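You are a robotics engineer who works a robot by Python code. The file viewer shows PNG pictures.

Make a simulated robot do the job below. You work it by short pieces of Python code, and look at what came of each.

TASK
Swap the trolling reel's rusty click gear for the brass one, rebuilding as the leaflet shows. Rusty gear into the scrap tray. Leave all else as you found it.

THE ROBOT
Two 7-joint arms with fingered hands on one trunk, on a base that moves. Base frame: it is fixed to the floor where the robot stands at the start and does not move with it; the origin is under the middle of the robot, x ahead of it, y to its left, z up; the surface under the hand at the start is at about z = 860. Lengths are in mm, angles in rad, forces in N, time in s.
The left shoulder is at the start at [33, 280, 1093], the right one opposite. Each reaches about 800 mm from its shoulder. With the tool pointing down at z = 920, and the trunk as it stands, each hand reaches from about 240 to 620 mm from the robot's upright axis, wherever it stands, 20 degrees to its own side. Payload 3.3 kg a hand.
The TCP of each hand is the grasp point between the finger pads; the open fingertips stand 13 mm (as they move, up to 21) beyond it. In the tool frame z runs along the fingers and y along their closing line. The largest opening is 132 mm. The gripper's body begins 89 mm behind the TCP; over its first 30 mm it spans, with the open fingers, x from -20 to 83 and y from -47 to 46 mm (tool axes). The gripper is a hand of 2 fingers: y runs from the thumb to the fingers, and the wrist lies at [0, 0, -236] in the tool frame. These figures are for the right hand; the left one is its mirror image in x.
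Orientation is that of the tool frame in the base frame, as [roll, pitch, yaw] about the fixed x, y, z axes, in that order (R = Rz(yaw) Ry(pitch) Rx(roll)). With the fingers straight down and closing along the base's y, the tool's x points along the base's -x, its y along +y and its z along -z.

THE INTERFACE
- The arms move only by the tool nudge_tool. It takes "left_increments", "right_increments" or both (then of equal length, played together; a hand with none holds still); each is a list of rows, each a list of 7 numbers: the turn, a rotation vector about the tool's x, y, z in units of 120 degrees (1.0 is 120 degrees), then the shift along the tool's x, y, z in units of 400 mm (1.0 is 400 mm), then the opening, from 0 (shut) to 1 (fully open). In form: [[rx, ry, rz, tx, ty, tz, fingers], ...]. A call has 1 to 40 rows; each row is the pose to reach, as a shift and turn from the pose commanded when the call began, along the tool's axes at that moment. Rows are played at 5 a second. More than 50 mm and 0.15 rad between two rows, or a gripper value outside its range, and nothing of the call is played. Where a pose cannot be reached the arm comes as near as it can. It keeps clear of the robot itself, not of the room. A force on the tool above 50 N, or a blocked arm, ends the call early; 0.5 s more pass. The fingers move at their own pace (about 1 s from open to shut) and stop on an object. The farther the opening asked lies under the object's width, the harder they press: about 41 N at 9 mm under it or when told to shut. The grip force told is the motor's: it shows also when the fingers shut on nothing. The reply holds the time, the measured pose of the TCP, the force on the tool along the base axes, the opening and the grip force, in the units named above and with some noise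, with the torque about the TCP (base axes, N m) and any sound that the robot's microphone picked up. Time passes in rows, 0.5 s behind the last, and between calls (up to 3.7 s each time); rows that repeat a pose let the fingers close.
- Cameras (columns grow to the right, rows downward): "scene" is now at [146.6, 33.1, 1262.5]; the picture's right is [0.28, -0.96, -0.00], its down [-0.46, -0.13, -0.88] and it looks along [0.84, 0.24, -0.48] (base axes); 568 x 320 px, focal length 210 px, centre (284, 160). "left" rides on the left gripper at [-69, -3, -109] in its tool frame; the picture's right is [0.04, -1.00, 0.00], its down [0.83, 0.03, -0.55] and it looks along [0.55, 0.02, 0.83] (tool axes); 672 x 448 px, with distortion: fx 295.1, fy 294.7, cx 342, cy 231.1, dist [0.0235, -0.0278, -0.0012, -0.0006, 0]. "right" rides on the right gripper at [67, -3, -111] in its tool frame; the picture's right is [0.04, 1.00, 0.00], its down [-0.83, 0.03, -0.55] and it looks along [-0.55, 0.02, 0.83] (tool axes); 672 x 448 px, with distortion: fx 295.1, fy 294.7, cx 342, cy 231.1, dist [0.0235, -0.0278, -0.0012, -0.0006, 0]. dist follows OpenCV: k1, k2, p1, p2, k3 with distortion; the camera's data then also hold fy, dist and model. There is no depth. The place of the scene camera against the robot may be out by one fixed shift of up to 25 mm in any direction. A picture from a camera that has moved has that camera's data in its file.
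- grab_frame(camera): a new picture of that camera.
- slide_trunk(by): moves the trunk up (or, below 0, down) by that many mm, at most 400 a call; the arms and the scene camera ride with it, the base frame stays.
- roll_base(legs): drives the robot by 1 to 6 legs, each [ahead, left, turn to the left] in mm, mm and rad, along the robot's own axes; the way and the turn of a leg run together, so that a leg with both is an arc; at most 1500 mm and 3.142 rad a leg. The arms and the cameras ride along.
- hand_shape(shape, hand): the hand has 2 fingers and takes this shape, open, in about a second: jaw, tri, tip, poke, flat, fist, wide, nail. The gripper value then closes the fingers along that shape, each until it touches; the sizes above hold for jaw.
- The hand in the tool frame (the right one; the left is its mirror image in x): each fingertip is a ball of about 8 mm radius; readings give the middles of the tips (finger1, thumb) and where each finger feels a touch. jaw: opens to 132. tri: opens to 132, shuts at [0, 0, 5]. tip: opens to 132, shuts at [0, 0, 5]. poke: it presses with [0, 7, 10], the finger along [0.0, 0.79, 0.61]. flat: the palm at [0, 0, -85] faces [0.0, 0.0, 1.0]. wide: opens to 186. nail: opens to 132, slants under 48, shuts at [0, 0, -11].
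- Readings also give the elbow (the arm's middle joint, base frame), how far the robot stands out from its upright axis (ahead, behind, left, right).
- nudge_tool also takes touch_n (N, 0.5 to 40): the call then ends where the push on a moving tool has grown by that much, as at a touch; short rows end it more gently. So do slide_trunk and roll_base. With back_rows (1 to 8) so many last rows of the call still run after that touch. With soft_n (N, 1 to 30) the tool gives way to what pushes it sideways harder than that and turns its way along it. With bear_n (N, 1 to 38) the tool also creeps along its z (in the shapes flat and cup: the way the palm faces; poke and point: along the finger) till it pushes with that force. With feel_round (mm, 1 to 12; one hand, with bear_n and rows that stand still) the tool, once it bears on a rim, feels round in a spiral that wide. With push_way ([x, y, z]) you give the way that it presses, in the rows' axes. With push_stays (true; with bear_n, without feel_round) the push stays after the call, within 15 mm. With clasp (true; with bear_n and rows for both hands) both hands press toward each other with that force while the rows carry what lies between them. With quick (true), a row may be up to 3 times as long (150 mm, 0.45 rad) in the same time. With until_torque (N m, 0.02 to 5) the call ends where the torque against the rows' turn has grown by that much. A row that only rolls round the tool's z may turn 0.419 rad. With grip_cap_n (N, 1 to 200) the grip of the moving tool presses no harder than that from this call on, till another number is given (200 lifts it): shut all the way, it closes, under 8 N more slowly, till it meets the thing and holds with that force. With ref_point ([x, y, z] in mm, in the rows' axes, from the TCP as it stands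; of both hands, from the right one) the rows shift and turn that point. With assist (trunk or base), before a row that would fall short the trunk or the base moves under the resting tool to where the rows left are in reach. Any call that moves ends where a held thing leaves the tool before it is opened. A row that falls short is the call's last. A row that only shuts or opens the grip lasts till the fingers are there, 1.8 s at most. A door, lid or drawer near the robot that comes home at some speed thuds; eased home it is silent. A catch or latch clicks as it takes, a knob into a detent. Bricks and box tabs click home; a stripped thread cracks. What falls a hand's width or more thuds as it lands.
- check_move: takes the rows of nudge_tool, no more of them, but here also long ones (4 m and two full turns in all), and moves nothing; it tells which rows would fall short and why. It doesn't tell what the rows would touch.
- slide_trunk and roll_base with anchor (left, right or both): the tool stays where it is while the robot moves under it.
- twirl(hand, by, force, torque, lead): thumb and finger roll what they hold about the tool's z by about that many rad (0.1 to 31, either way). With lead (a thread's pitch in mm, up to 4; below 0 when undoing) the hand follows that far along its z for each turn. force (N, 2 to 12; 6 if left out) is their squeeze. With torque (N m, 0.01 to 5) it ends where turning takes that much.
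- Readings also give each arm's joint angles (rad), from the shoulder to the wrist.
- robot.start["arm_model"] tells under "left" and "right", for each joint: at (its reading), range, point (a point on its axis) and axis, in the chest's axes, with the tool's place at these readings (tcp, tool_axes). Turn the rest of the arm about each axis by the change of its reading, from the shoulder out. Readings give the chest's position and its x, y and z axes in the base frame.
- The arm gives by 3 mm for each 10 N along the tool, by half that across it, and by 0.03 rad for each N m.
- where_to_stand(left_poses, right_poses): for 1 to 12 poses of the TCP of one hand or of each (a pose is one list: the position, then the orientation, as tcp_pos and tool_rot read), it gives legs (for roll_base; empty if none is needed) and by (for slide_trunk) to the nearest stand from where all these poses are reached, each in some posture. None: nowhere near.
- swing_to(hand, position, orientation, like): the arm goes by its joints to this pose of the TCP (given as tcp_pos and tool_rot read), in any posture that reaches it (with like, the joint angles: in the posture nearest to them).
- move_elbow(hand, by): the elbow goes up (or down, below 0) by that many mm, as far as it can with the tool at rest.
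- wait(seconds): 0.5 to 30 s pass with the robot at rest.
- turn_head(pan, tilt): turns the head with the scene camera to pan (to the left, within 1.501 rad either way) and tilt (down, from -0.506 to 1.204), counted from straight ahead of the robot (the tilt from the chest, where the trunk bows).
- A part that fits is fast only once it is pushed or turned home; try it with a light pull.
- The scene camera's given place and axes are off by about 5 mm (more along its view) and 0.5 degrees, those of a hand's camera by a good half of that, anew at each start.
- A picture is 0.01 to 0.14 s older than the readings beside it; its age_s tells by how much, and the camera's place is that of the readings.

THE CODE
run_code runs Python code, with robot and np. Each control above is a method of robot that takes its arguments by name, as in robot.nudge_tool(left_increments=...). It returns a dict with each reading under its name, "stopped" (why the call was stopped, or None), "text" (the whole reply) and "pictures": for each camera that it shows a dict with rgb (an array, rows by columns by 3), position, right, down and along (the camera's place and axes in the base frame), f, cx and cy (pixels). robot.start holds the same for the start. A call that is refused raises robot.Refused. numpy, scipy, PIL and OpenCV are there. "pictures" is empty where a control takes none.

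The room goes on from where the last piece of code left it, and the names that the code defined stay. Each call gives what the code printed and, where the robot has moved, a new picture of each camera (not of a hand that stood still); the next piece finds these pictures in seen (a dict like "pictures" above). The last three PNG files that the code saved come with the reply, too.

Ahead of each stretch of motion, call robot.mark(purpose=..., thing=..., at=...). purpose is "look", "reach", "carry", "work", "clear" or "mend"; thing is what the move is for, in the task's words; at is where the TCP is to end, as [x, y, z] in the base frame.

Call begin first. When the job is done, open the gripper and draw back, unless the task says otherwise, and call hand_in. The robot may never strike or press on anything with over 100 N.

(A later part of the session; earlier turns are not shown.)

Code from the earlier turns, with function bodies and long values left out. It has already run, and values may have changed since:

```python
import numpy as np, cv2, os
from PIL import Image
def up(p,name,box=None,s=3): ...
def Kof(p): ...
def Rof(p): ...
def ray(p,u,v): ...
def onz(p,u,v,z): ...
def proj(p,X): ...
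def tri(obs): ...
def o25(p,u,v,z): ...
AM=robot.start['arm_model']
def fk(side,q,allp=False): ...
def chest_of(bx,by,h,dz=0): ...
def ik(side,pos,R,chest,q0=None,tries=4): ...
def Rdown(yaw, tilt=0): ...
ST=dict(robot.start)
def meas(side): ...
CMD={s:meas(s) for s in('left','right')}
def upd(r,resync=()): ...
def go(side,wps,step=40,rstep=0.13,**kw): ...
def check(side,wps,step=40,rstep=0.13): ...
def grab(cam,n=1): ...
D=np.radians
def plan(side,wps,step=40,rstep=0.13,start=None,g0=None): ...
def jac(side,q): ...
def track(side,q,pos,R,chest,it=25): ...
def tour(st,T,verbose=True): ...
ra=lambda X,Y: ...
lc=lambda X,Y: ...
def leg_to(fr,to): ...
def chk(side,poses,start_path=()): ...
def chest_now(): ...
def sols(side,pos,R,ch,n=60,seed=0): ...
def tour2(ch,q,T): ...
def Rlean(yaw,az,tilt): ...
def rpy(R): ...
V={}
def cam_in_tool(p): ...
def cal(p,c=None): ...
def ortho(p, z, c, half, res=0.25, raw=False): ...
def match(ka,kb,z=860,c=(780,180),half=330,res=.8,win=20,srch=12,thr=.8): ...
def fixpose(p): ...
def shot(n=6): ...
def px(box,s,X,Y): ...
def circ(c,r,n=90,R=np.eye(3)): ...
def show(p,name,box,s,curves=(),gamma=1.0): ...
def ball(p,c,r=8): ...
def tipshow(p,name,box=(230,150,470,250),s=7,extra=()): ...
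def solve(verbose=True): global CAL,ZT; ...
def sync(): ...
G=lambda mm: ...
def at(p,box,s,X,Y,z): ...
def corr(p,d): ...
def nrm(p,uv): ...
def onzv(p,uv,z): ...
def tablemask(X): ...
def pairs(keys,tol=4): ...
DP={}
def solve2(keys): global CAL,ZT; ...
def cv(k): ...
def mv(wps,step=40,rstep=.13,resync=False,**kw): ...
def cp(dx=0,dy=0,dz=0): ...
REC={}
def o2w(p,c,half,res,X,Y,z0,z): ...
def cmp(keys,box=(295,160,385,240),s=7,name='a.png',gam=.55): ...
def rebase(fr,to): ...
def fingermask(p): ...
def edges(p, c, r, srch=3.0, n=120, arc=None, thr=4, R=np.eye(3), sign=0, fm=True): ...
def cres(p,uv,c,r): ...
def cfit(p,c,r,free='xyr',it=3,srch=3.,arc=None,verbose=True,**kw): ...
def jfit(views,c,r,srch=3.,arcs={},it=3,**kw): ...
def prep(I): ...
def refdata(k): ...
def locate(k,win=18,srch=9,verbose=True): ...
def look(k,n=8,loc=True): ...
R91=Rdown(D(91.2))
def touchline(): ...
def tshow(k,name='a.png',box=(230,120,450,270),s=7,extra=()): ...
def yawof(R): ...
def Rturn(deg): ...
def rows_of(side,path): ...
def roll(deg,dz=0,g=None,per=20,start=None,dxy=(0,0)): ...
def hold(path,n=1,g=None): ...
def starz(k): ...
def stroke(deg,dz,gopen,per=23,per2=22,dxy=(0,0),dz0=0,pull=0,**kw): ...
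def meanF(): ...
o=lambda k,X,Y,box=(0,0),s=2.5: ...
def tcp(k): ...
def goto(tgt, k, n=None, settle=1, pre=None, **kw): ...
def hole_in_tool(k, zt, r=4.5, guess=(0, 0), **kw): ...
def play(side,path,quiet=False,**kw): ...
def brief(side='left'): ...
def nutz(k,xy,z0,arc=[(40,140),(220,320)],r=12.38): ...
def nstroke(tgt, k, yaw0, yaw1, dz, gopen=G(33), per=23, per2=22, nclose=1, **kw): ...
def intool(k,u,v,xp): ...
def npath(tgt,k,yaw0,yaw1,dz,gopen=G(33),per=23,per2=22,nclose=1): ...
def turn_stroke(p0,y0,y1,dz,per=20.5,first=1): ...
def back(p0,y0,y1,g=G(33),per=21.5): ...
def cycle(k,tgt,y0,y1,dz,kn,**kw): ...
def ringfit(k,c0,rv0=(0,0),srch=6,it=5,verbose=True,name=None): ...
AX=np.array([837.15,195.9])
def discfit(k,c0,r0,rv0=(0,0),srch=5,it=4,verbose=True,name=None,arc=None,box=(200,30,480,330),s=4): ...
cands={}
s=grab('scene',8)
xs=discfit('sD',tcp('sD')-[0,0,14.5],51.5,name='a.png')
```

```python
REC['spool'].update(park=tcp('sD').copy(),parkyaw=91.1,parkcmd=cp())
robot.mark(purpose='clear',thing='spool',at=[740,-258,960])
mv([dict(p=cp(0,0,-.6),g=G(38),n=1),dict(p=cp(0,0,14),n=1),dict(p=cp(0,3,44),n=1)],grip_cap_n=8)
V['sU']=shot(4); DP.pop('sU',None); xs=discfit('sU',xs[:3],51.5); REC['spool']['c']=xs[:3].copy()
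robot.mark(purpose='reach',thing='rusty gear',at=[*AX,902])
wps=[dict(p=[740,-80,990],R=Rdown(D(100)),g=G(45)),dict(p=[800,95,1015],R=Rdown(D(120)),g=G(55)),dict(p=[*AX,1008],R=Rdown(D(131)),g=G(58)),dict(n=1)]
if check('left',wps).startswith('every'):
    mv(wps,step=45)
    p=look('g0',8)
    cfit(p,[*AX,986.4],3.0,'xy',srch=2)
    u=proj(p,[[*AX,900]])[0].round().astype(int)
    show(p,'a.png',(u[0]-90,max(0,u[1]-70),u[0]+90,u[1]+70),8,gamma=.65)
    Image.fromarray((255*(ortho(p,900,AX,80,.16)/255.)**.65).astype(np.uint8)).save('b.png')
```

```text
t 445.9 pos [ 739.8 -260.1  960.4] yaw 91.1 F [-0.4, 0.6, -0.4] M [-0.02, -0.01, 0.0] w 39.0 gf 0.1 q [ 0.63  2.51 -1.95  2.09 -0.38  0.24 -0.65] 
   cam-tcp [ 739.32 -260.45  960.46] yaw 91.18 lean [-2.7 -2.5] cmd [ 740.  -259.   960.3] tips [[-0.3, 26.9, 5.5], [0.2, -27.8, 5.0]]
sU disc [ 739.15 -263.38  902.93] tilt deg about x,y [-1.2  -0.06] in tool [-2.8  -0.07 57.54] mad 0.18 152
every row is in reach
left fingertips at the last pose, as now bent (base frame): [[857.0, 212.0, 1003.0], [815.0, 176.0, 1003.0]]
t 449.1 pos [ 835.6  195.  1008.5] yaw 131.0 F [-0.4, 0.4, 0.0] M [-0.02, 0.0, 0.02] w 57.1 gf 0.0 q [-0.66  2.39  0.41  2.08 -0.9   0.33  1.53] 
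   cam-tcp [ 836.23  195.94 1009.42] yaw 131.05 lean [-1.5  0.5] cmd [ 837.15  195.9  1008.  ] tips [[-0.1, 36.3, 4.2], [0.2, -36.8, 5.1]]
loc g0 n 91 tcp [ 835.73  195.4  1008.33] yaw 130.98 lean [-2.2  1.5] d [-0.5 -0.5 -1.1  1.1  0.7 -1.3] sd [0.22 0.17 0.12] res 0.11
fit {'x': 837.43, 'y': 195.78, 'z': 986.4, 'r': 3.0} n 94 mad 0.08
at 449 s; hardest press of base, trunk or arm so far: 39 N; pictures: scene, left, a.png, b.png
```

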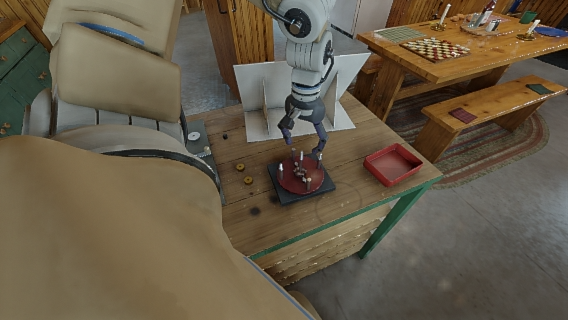

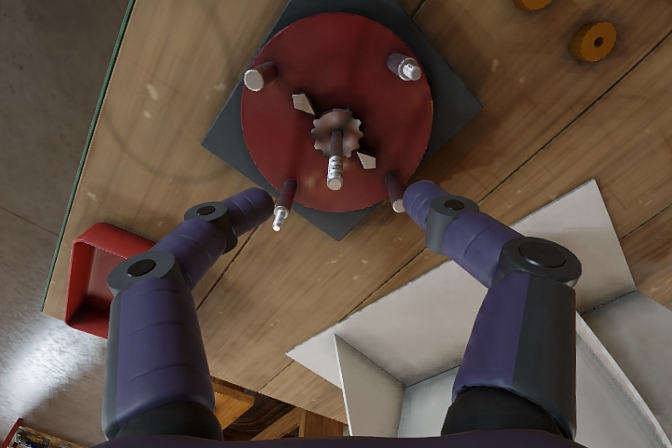

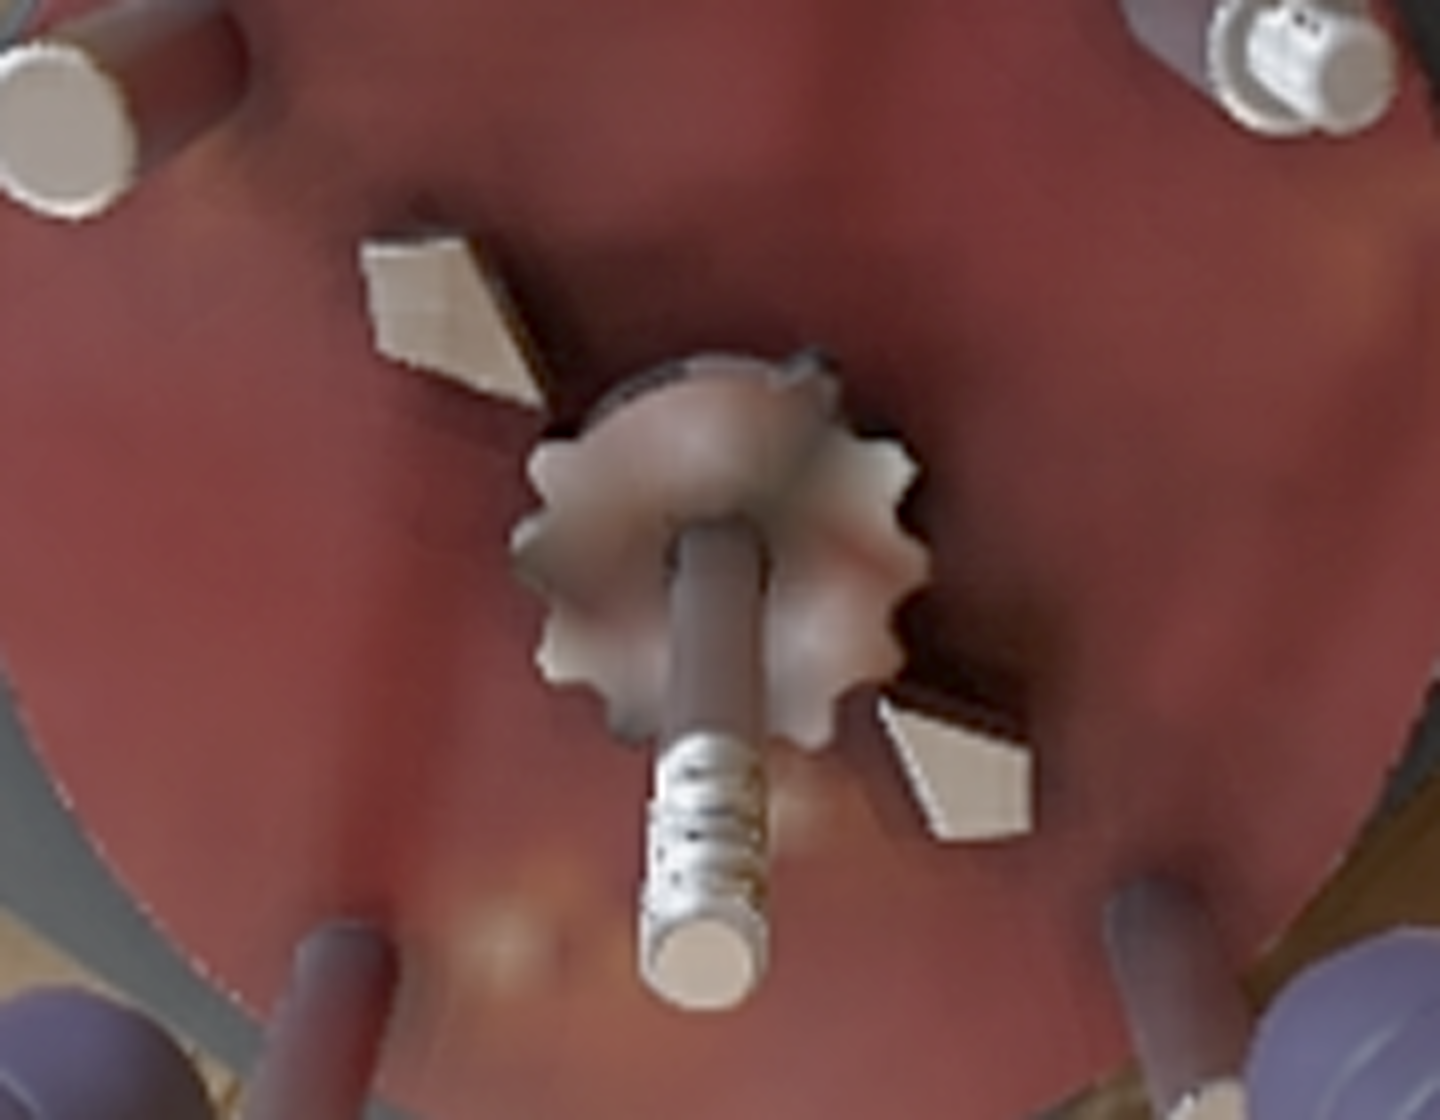

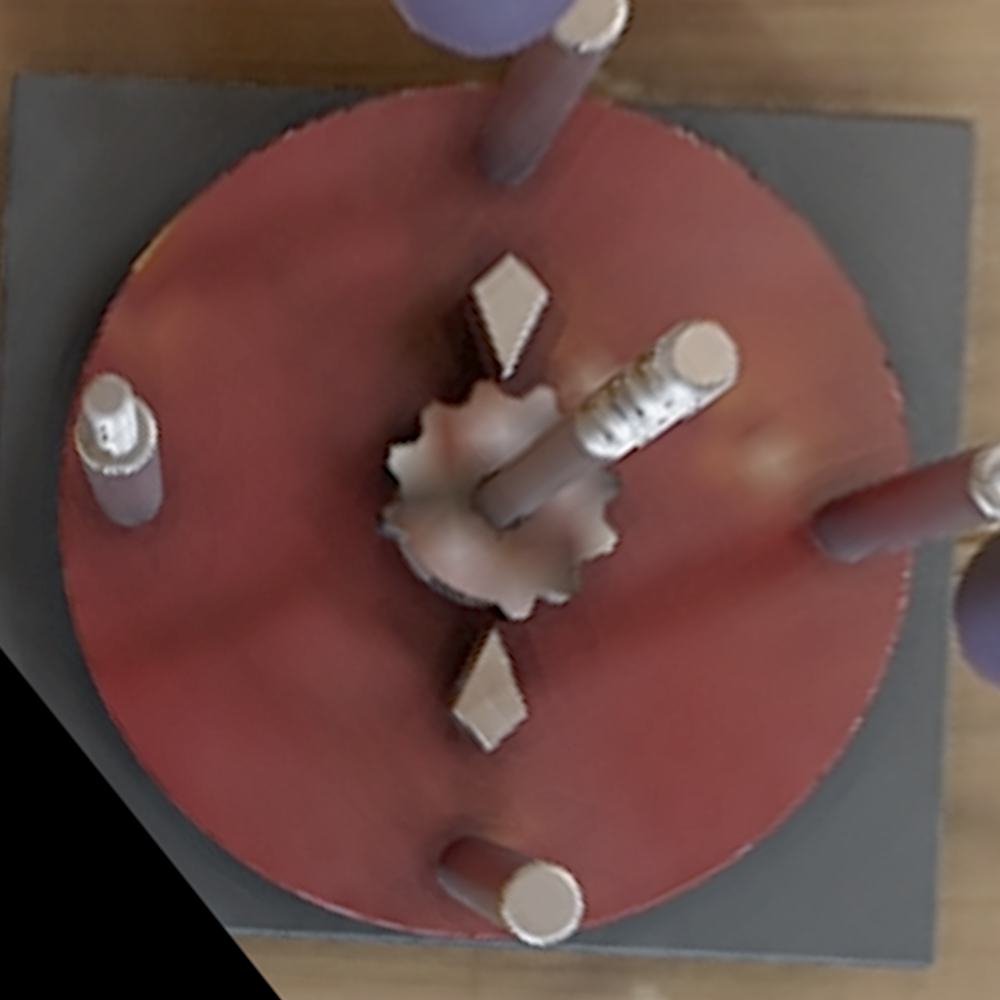

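```python
print(robot.start.get('stands out'), ST['stands out'], ST['robot x, y, heading'], ST['chest position'])
for pose in([464,-293,886,*rpy(Rdown(D(91)))],[464,-293,886,*rpy(Rdown(D(140)))],[905,465,880,*rpy(Rdown(D(143)))]):
    r=robot.where_to_stand(left_poses=[[float(x) for x in pose]]); print(np.round(pose,2),r['text'][:300])
cfit(cv('g0'),[*AX,887],72,'xyz')
```

```text
[511.0, 280.0, 401.0, 339.0] [445.0, 309.0, 550.0, 337.0] [1290.8, -36.2, 1.824] [1285.6, -32.3, 1264.3]
[ 464.   -293.    886.      3.14    0.      1.59] legs: [[-525.0, 600.0, 0.0]]
by: -100.0
[ 464.   -293.    886.      3.14    0.      2.44] legs: [[-525.0, 600.0, 0.0]]
by: -200.0
[905.   465.   880.     3.14   0.     2.5 ] legs: [[150.0, -75.0, 0.0]]
by: 0.0
fit {'x': 837.26, 'y': 196.36, 'z': 888.76, 'r': 72.0} n 107 mad 0.15
at 449 s; hardest press of base, trunk or arm so far: 39 N; pictures: scene
```

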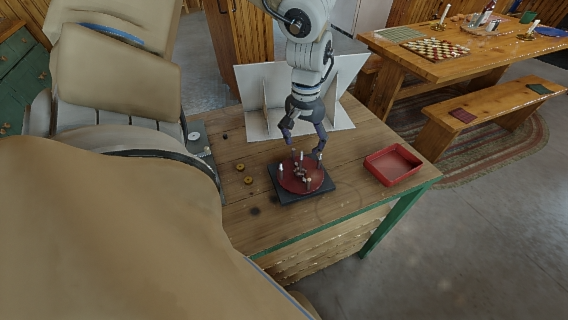

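```python
c0,Rc0=chest_now(); rg=np.array(AM['left']['range'])
BG=np.array([464,-293,886.])
qm=np.array([0.3,1.78,-1.37,1.06,-0.62,0.63,-0.59])
sh=c0+Rc0@np.array([15.6,279.4,1.]); print('shoulder',sh.round())
for dyb,dxb in((0,0),(-100,0),(-200,0)):
  for dz in(0,-100,-180):
    row=[]
    for tilt in(0,8,14,20,26,32):
        ch=(c0+[dxb,dyb,dz],Rc0); s_=sh+[dxb,dyb,dz]; az=np.arctan2(*(BG-s_)[[1,0]])
        R=Rdown(az,D(tilt)); q=qm.copy()
        q[6]+=((az-D(91)+np.pi)%(2*np.pi)-np.pi)
        q,e,mg=track('left',q,BG,R,ch,60); row.append('%d: e%.3f m%.2f q4 %.2f'%(tilt,e,mg,q[3]))
    print(dyb,dz,'az %.0f'%(np.degrees(az)%360),' | '.join(row))
```

```text
shoulder [1011.  -86. 1265.]
0 0 az 201 0: e1.234 m0.00 q4 0.22 | 8: e0.907 m0.00 q4 0.43 | 14: e0.250 m0.00 q4 0.67 | 20: e0.000 m0.37 q4 0.91 | 26: e0.000 m0.48 q4 1.08 | 32: e0.000 m0.52 q4 1.21
0 -100 az 201 0: e0.373 m0.00 q4 0.20 | 8: e0.000 m0.48 q4 0.52 | 14: e0.000 m0.64 q4 0.86 | 20: e0.000 m0.55 q4 1.08 | 26: e0.000 m0.49 q4 1.25 | 32: e0.000 m0.45 q4 1.38
0 -180 az 201 0: e0.192 m0.26 q4 0.29 | 8: e0.000 m0.47 q4 0.51 | 14: e0.000 m0.51 q4 0.84 | 20: e0.000 m0.40 q4 1.08 | 26: e0.000 m0.33 q4 1.26 | 32: e0.000 m0.28 q4 1.42
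-100 0 az 191 0: e0.716 m0.00 q4 0.44 | 8: e0.000 m0.63 q4 0.66 | 14: e0.000 m0.84 q4 0.93 | 20: e0.000 m0.78 q4 1.12 | 26: e0.000 m0.74 q4 1.27 | 32: e0.000 m0.72 q4 1.38
-100 -100 az 191 0: e0.000 m0.38 q4 0.41 | 8: e0.000 m0.71 q4 0.79 | 14: e0.000 m0.60 q4 1.07 | 20: e0.000 m0.53 q4 1.26 | 26: e0.000 m0.48 q4 1.41 | 32: e0.000 m0.45 q4 1.54
-100 -180 az 191 0: e0.000 m0.37 q4 0.40 | 8: e0.000 m0.56 q4 0.77 | 14: e0.000 m0.46 q4 1.04 | 20: e0.000 m0.39 q4 1.25 | 26: e0.000 m0.33 q4 1.42 | 32: e0.000 m0.29 q4 1.56
-200 0 az 181 0: e0.728 m0.00 q4 0.49 | 8: e0.000 m0.14 q4 0.82 | 14: e0.000 m0.63 q4 0.89 | 20: e0.000 m0.85 q4 1.15 | 26: e0.000 m0.80 q4 1.31 | 32: e0.000 m0.78 q4 1.42
-200 -100 az 181 0: e0.000 m0.34 q4 0.62 | 8: e0.000 m0.64 q4 0.85 | 14: e0.000 m0.64 q4 1.09 | 20: e0.000 m0.61 q4 1.29 | 26: e0.000 m0.56 q4 1.45 | 32: e0.000 m0.54 q4 1.58
-200 -180 az 181 0: e0.000 m0.51 q4 0.55 | 8: e0.000 m0.52 q4 0.84 | 14: e0.000 m0.49 q4 1.08 | 20: e0.000 m0.45 q4 1.29 | 26: e0.000 m0.42 q4 1.45 | 32: e0.000 m0.39 q4 1.60
at 449 s; hardest press of base, trunk or arm so far: 39 N; pictures: none, as the robot has not moved
```

```python
AX=np.array([837.25,195.9]); RG=Rdown(D(143.5))
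d=np.array([*AX,916])-tcp('g0')
mv([dict(p=cp(d[0],d[1],-25),R=RG,g=G(50),n=2),dict(p=cp(d[0],d[1],d[2]+15),n=2),dict(p=cp(*d),n=2),dict(n=1)])
p=look('g1',8)
cfit(p,[*AX,888.7],72,'xyz')
tshow('g1','a.png',box=(230,110,450,290),s=6)
Image.fromarray((255*(ortho(p,900,AX,45,.09)/255.)**.65).astype(np.uint8)).save('b.png')
```

```text
t 450.7 pos [838.9 194.4 914.7] yaw 143.3 F [-0.3, 0.4, 0.4] M [-0.02, 0.02, 0.04] w 50.0 gf 0.1 q [-0.98  2.39  0.42  2.   -0.76  0.11  1.73] 
   cam-tcp [838.16 194.72 914.91] yaw 143.40 lean [ 2.6 -4.3] cmd [838.67 196.4  915.67] tips [[0.0, 32.8, 4.5], [0.1, -33.2, 4.7]]
loc g1 n 34 tcp [838.42 195.77 915.07] yaw 143.33 lean [ 2.6 -2.7] d [ 0.3  1.1  0.2  1.6  0.  -1.2] sd [0.17 0.14 0.1 ] res 0.17
fit {'x': 837.18, 'y': 196.18, 'z': 888.93, 'r': 72.0} n 84 mad 0.09
at 451 s; hardest press of base, trunk or arm so far: 39 N; pictures: scene, left, a.png, b.png
```

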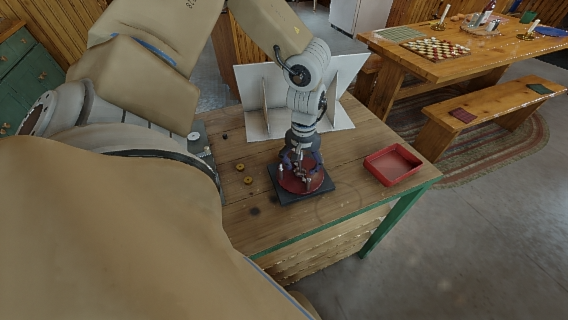

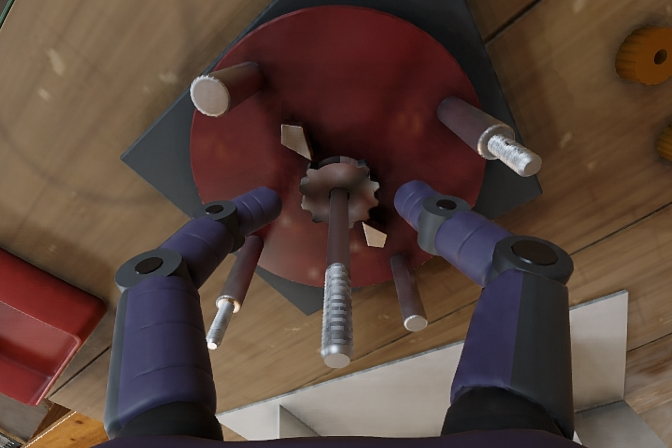

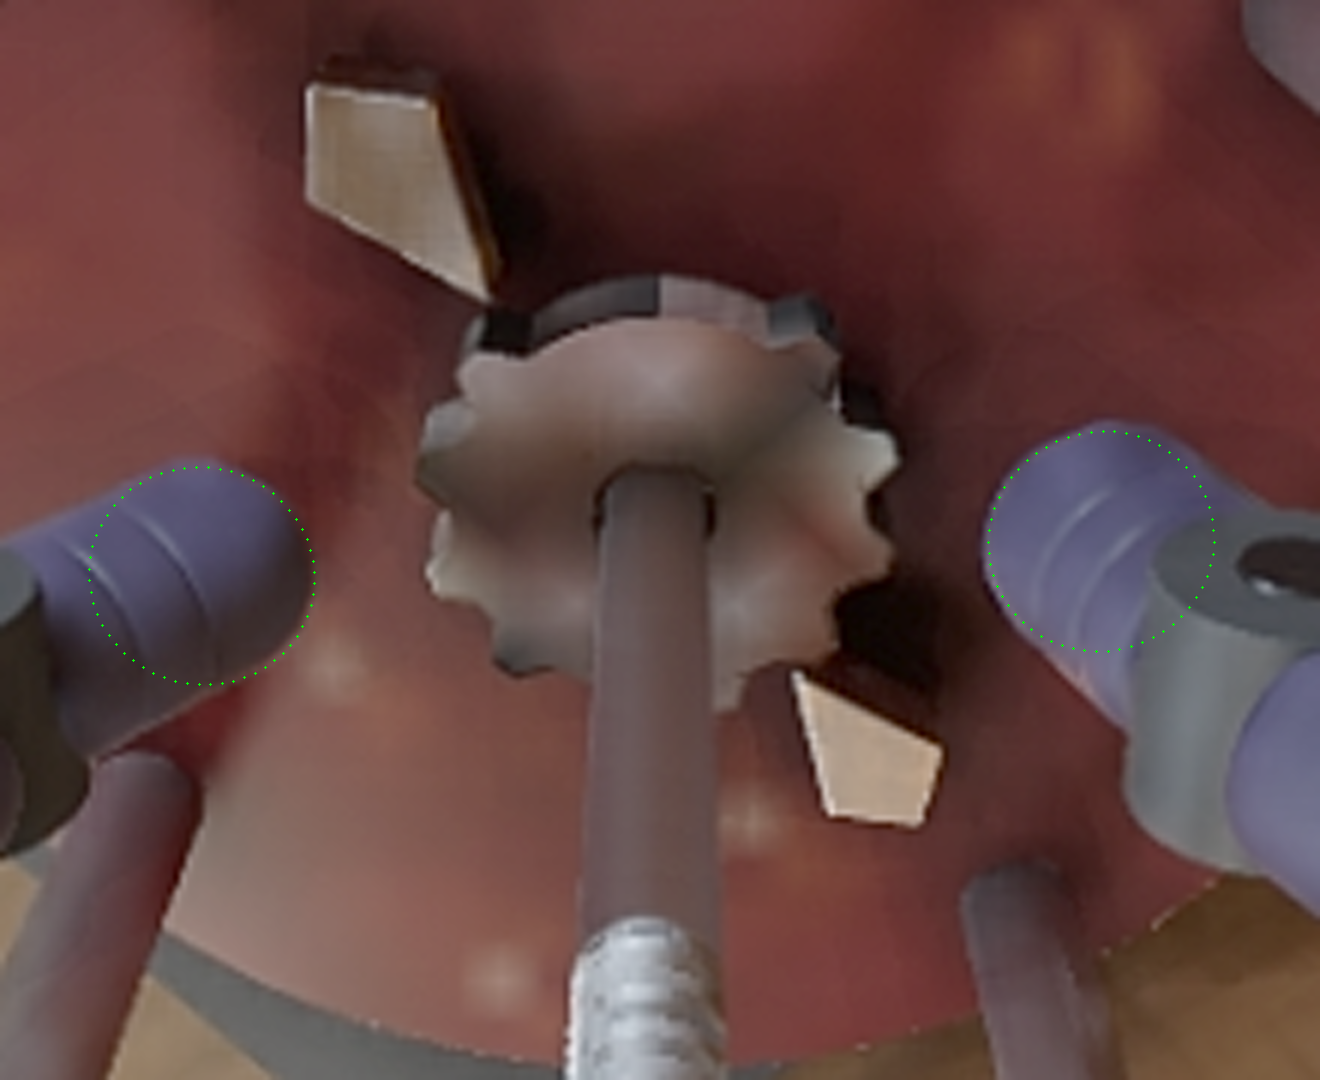

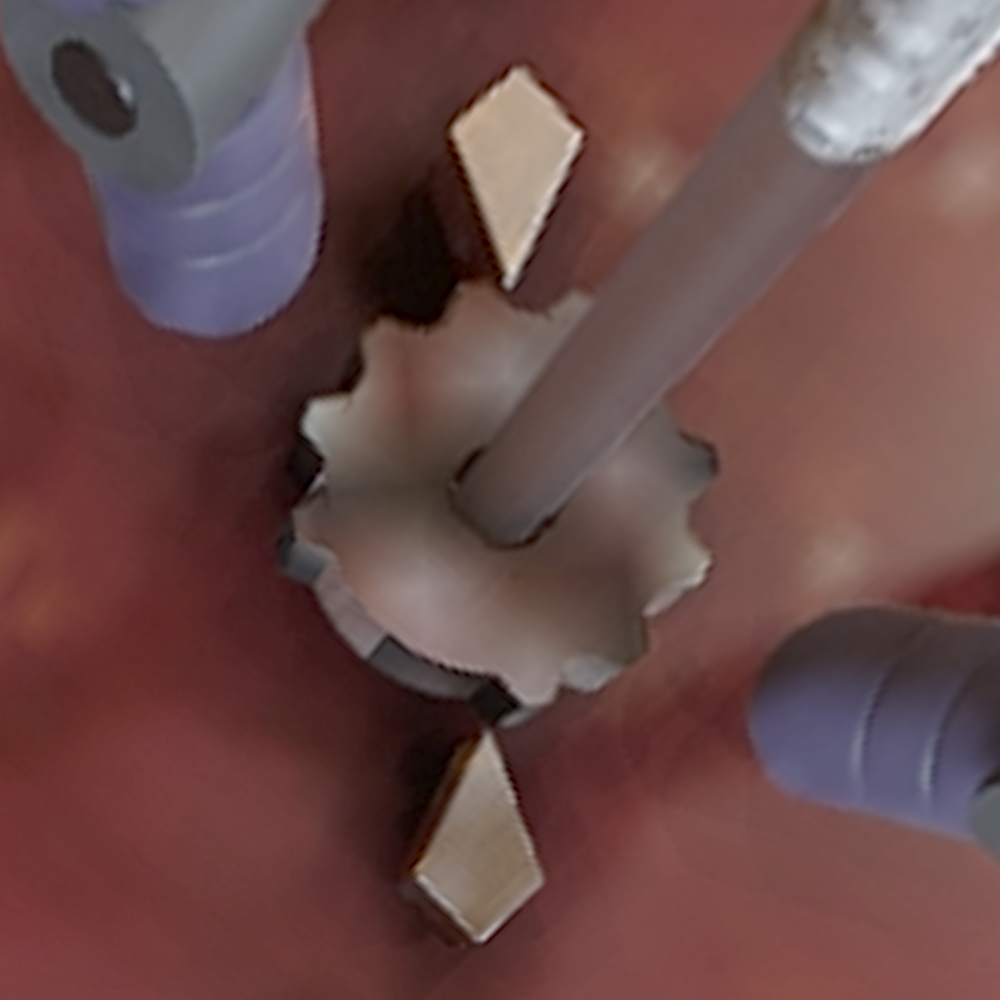

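```python
d=np.array([837.25,196.0,902.3])-tcp('g1')
mv([dict(p=cp(d[0],d[1],d[2]+5),n=2),dict(p=cp(*d),step=1.7),dict(n=1)],touch_n=2.5)
p=look('gG',6); cfit(p,[*AX,888.8],72,'xyz'); print(ST.get('left_touch') if 'left_touch' in ST['text'] else 'no touch')
tshow('gG','a.png',box=(230,130,450,448),s=4)
```

```text
t 452.5 pos [837.3 196.6 904.8] yaw 143.3 F [-0.5, 1.3, 1.2] M [0.08, -0.01, -0.02] w 50.0 gf 0.0 q [-1.02  2.39  0.42  1.98 -0.74  0.09  1.72] STOP stopped in row 6 (left hand): the force on the tool changed by as much as was asked; the commanded pose now li
   cam-tcp [837.09 197.18 903.64] yaw 143.43 lean [ 2.2 -1.6] cmd [837.49 196.63 904.8 ] tips [[0.0, 32.8, 4.5], [0.1, -33.2, 4.7]]
loc gG n 28 tcp [836.82 197.11 904.31] yaw 143.31 lean [3.  0.4] d [-0.3 -0.1  0.7  2.1 -0.8 -2.2] sd [0.16 0.15 0.1 ] res 0.20
fit {'x': 837.16, 'y': 196.2, 'z': 888.93, 'r': 72.0} n 72 mad 0.08
[[0.8, 33.0, 13.5], None]
at 452 s; hardest press of base, trunk or arm so far: 39 N; pictures: scene, left, a.png
```

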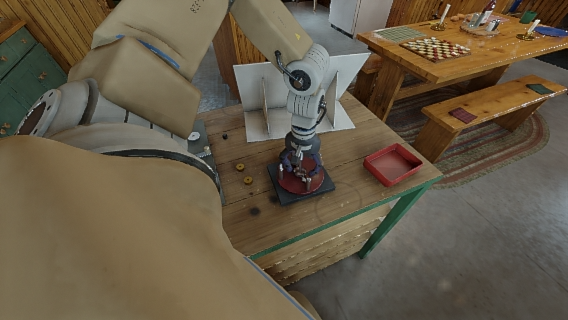

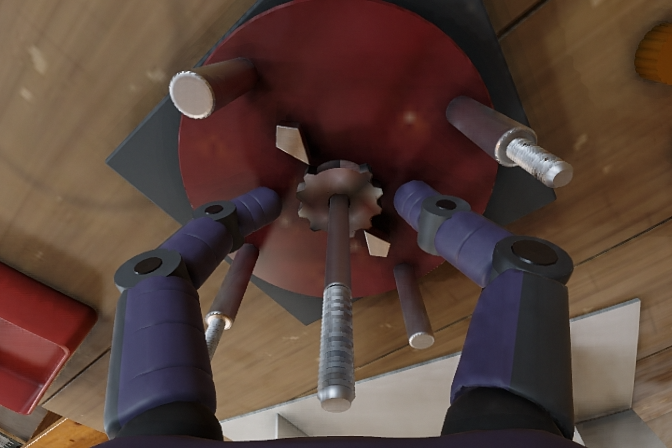

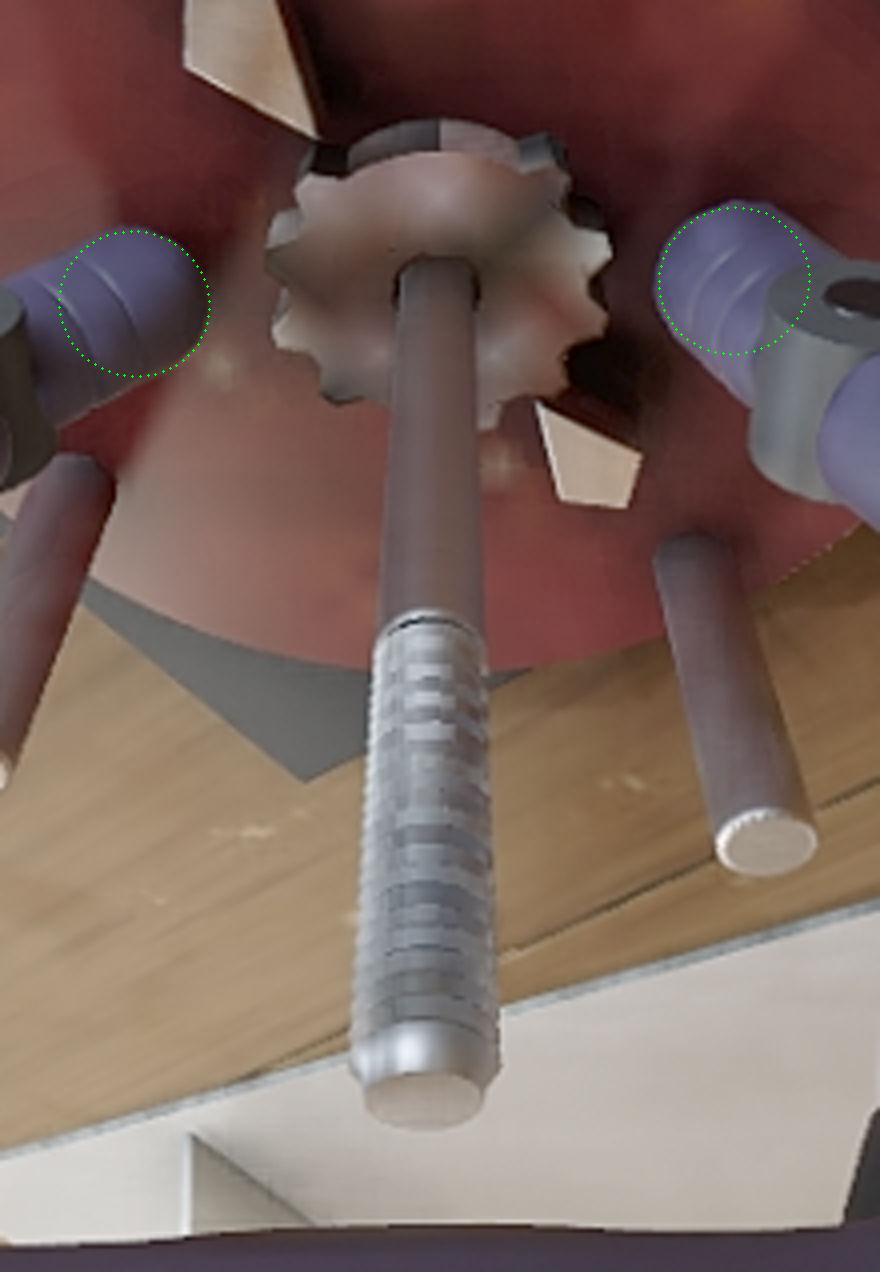

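```python
mv([dict(p=cp(.4,-.9,-.2),n=1),dict(g=0,n=1),dict(n=2)],grip_cap_n=7); touchline()
p=look('gH',6); REC['gear']=dict(tcp=tcp('gH').copy(),yaw=143.3)
if ST['left_finger_force']>4 and ST['left_gripper_width']>26:
    robot.mark(purpose='carry',thing='rusty gear',at=[905,470,882])
    mv([dict(p=cp(0,0,7),n=3),dict(n=1)]); touchline(); look('gL',6)
    cmp(['gG','gH','gL'],box=(270,140,410,260),s=4,name='a.png',gam=.6)
else: cmp(['gG','gH'],box=(270,140,410,260),s=5,name='a.png',gam=.6)
```

```text
t 453.9 pos [837.  196.3 902.7] yaw 143.3 F [-0.7, -0.3, 1.6] M [-0.05, 0.0, 0.01] w 34.1 gf 7.5 q [-1.02  2.39  0.42  1.98 -0.74  0.09  1.72] 
   | left_mean force: [-0.22, 0.05, 2.2]
   cam-tcp [836.85 196.43 904.1 ] yaw 143.40 lean [ 0.7 -2.3] cmd [837.89 195.73 904.6 ] tips [[0.1, 26.3, 4.5], [0.1, -23.3, 4.0]]
['left_touch: [[-0.4, 21.0, 6.4], [0.0, -19.4, 7.1]]']
loc gH n 26 tcp [837.16 195.81 904.21] yaw 143.35 lean [ 1.5 -2.4] d [ 0.3 -0.6  0.1 -0.2 -0.8 -0.9] sd [0.16 0.15 0.1 ] res 0.14
t 455.0 pos [837.8 195.4 910.9] yaw 143.3 F [-0.3, -0.5, -0.5] M [-0.01, 0.01, 0.02] w 32.1 gf 7.0 q [-0.99  2.39  0.42  1.99 -0.75  0.1   1.72] 
   cam-tcp [837.8  195.73 910.58] yaw 143.31 lean [ 2.3 -3.1] cmd [837.89 195.73 911.6 ] tips [[-0.3, 24.8, 5.3], [0.3, -23.5, 5.1]]
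['left_touch: [[-0.1, 20.1, 4.7], [0.1, -17.1, 4.9]]']
loc gL n 31 tcp [836.73 195.85 911.01] yaw 143.33 lean [ 2.6 -2.4] d [-1.1  0.1  0.4  0.7 -0.3  0.5] sd [0.17 0.14 0.1 ] res 0.17
at 455 s; hardest press of base, trunk or arm so far: 39 N; pictures: scene, left, a.png
```

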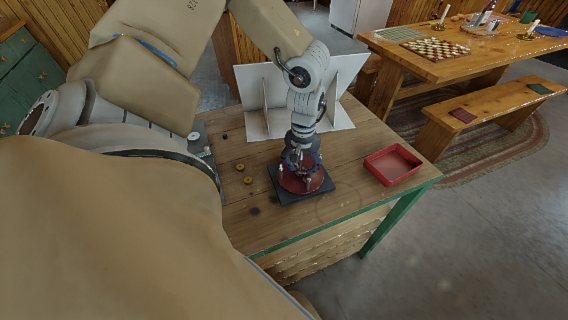

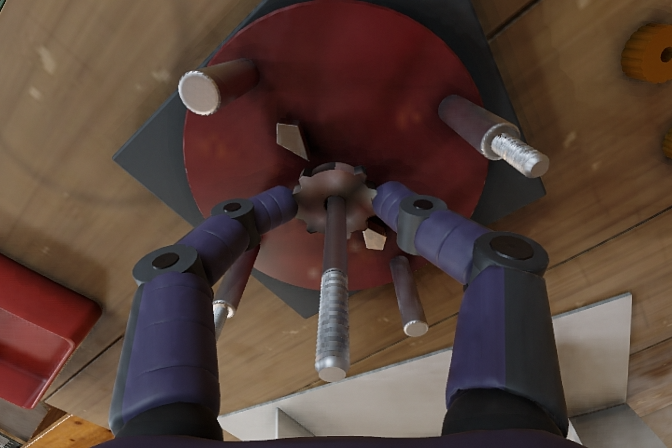

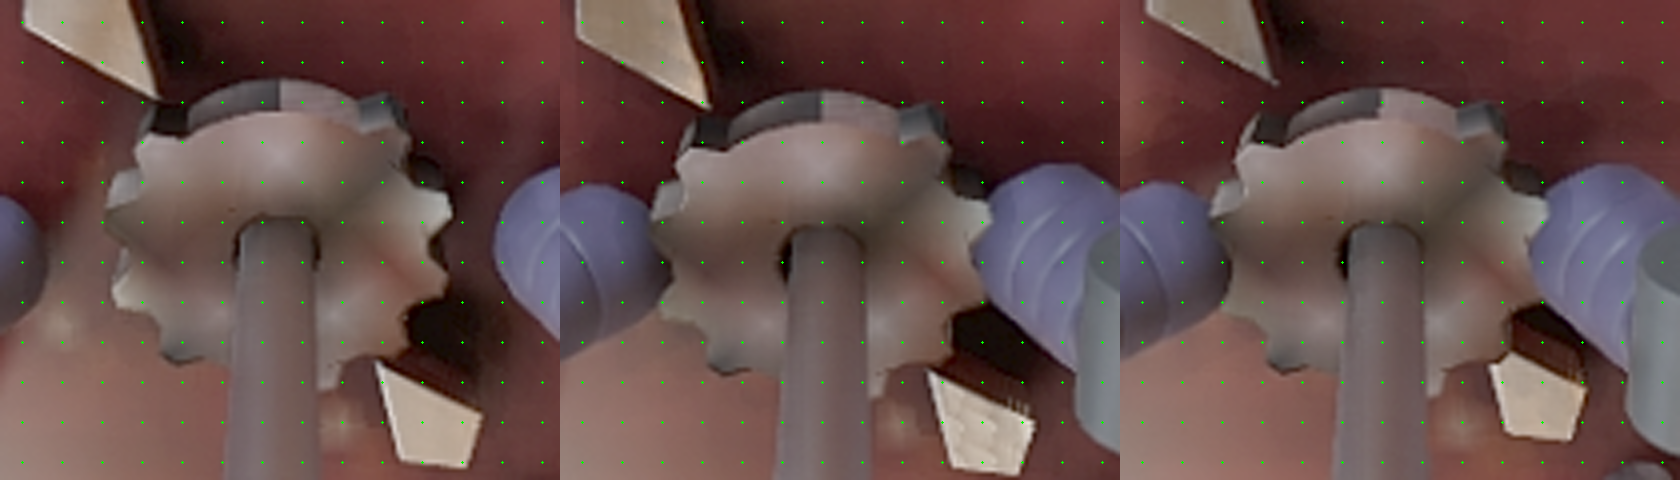

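```python
d=np.array([837.1,195.8,950])-tcp('gL'); print(d)
mv([dict(p=cp(d[0]-.3,d[1]-.3,d[2]),step=8),dict(n=1)]); touchline()
p=look('gM',6)
cmp(['gL','gM'],box=(270,120,410,260),s=5,name='a.png',gam=.6)
s=grab('scene',8); show(s,'b.png',(265,140,335,200),14,gamma=.8);
```

```text
[ 0.366 -0.048 38.991]
t 456.3 pos [837.4 196.2 949.6] yaw 143.3 F [0.0, -0.7, -0.8] M [-0.02, 0.01, 0.01] w 31.5 gf 6.8 q [-0.86  2.38  0.42  2.04 -0.82  0.18  1.74] 
   cam-tcp [836.8  196.13 949.36] yaw 143.45 lean [ 2.4 -1. ] cmd [837.96 195.38 950.59] tips [[-0.3, 24.8, 5.3], [0.3, -23.5, 5.1]]
['left_touch: [[0.3, 19.0, 5.1], [1.0, -17.6, 4.9]]']
loc gM n 52 tcp [836.6  195.75 949.36] yaw 143.32 lean [ 2.1 -0.5] d [-0.2 -0.4 -0.   0.5  0.3 -2.3] sd [0.16 0.14 0.1 ] res 0.16
at 456 s; hardest press of base, trunk or arm so far: 39 N; pictures: scene, left, a.png, b.png
```

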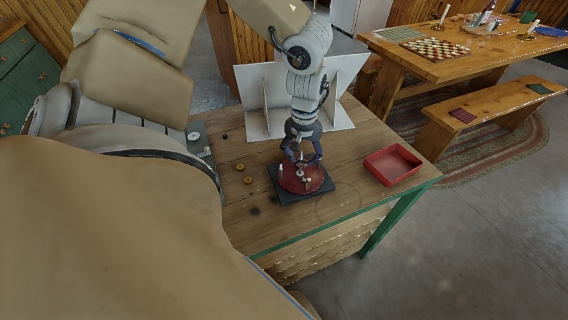

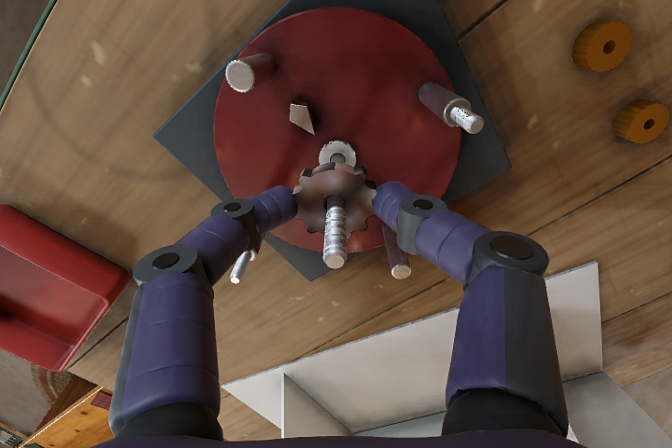

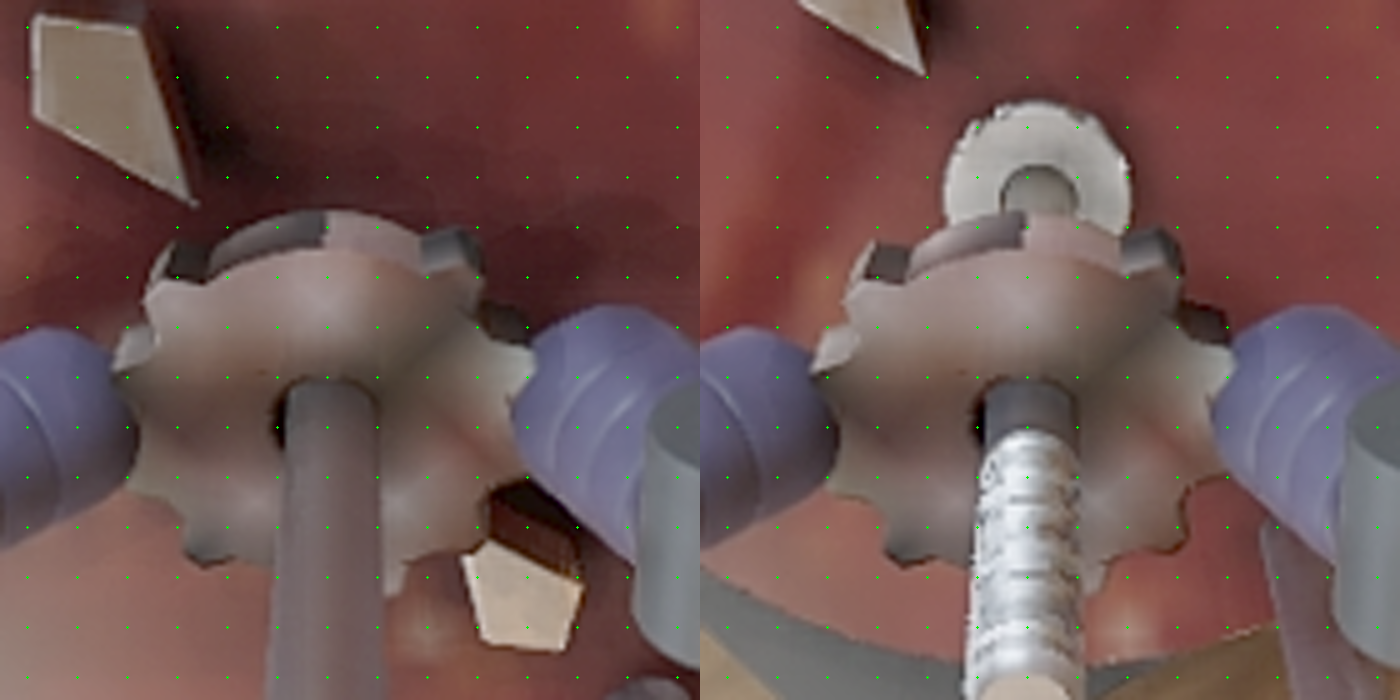

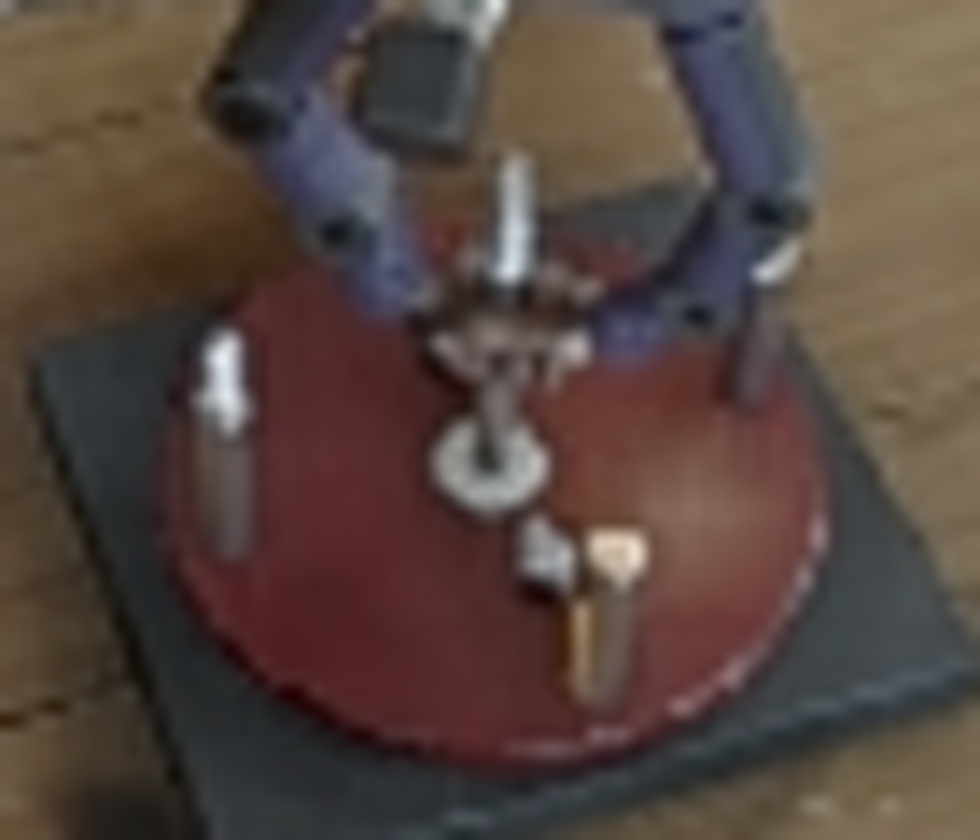

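```python
mv([dict(p=cp(-.2,-.4,6),n=1),dict(p=cp(-.2,-.4,62),step=9),dict(n=1)]); touchline()
p=look('gN',6)
cmp(['gM','gN'],box=(270,120,410,260),s=5,name='a.png',gam=.6)
cfit(p,[*AX,893],11.5,'xyr')
# tray corners
Image.fromarray((255*(ortho(p,893,[905,470],120,.3)/255.)**.7).astype(np.uint8)).save('b.png')
b=np.array(ST['robot x, y, heading']); print(leg_to(b,b+[68,276,0]))
```

```text
t 458.3 pos [ 835.7  195.1 1012. ] yaw 143.3 F [0.8, -0.1, -0.2] M [0.02, -0.04, -0.01] w 31.5 gf 7.0 q [-0.65  2.38  0.42  2.08 -0.92  0.34  1.74] 
   cam-tcp [ 836.69  195.34 1011.86] yaw 143.28 lean [ 0.3 -1.4] cmd [ 837.76  194.98 1012.59] tips [[-0.3, 24.8, 5.3], [0.3, -23.5, 5.1]]
['left_touch: [[-0.5, 19.3, 4.7], [-0.2, -17.0, 5.4]]']
loc gN n 94 tcp [ 836.43  195.26 1012.56] yaw 143.34 lean [0.7 0.1] d [-0.3 -0.1  0.7  1.5 -0.4  0.9] sd [0.18 0.17 0.11] res 0.16
fit {'x': 837.89, 'y': 196.02, 'z': 893.0, 'r': 11.08} n 110 mad 0.13
[250.1652385465699, -134.9716763729997, 0.0]
at 458 s; hardest press of base, trunk or arm so far: 39 N; pictures: scene, left, a.png, b.png
```

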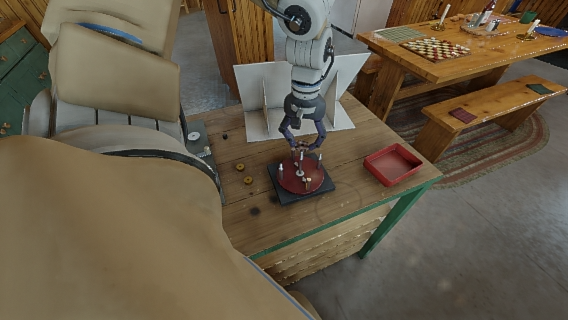

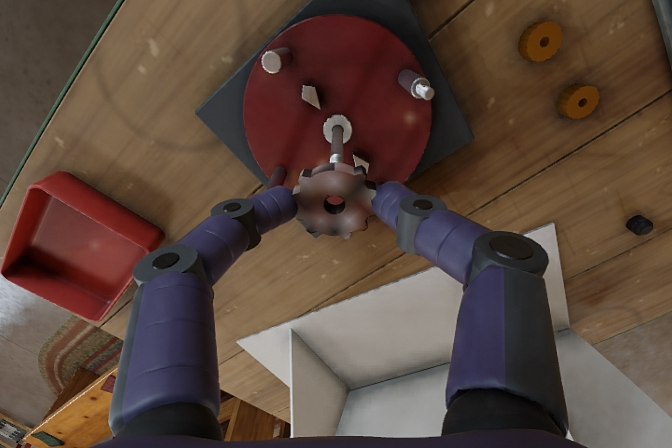

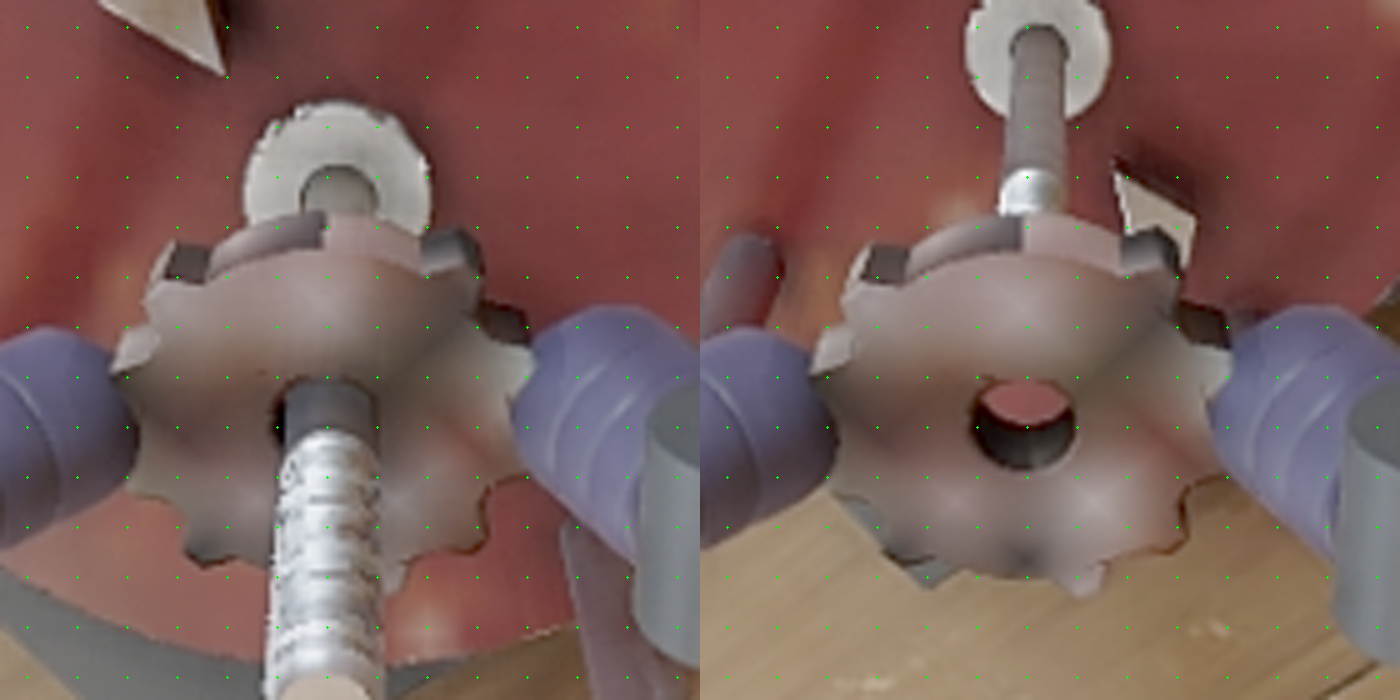

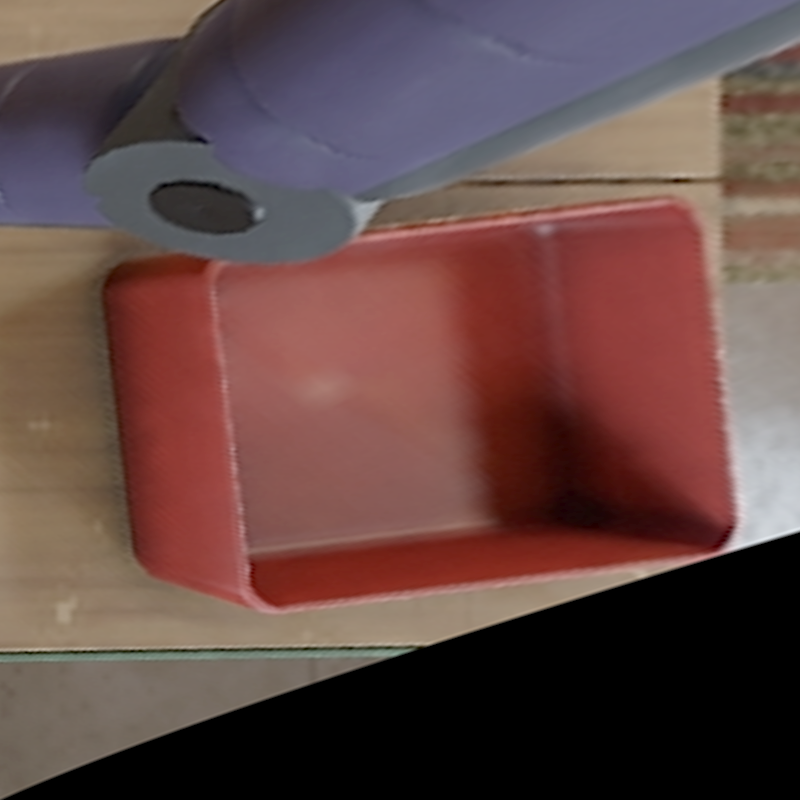

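```python
def rollto(to,**kw):
    fr=np.array(ST['robot x, y, heading']); r=robot.roll_base(legs=[leg_to(fr,np.array(to,float))],**kw); upd(r)
    now=np.array(ST['robot x, y, heading']); f,Rz=rebase(fr,now)
    for s in('left','right'): CMD[s]=(f(CMD[s][0]),Rz@CMD[s][1])
    brief(); print('base',now,'cmd',CMD['left'][0].round(1),'yaw',yawof(CMD['left'][1])); return r
B0=np.array(ST['robot x, y, heading'])
robot.mark(purpose='carry',thing='rusty gear',at=[903,480,880])
rollto(B0+[66,284,0]); touchline()
p=look('t0',4)
Image.fromarray(V['t0']['rgb']).resize((1344,896),Image.BICUBIC).save('a.png')
```

```text
t 461.4 pos [ 901.6  478.7 1012.9] yaw 143.1 F [-0.7, 0.1, -1.1] M [0.01, 0.01, 0.03] w 33.1 gf 7.3 q [-0.65  2.38  0.42  2.08 -0.92  0.34  1.74] 
base [1356.8   243.8     1.82] cmd [ 904.8  476.8 1012.6] yaw 143.27081688194767
['left_touch: [[-0.4, 19.4, 5.3], [-1.0, -17.0, 5.1]]']
loc t0 n 32 tcp [ 901.44  479.61 1012.43] yaw 143.08 lean [ 1.6 -1.7] d [-0.8  1.6  0.1  0.7  0.4 -0.1] sd [0.47 0.38 0.58] res 0.11
at 461 s; hardest press of base, trunk or arm so far: 39 N; pictures: scene, right, left, a.png
```

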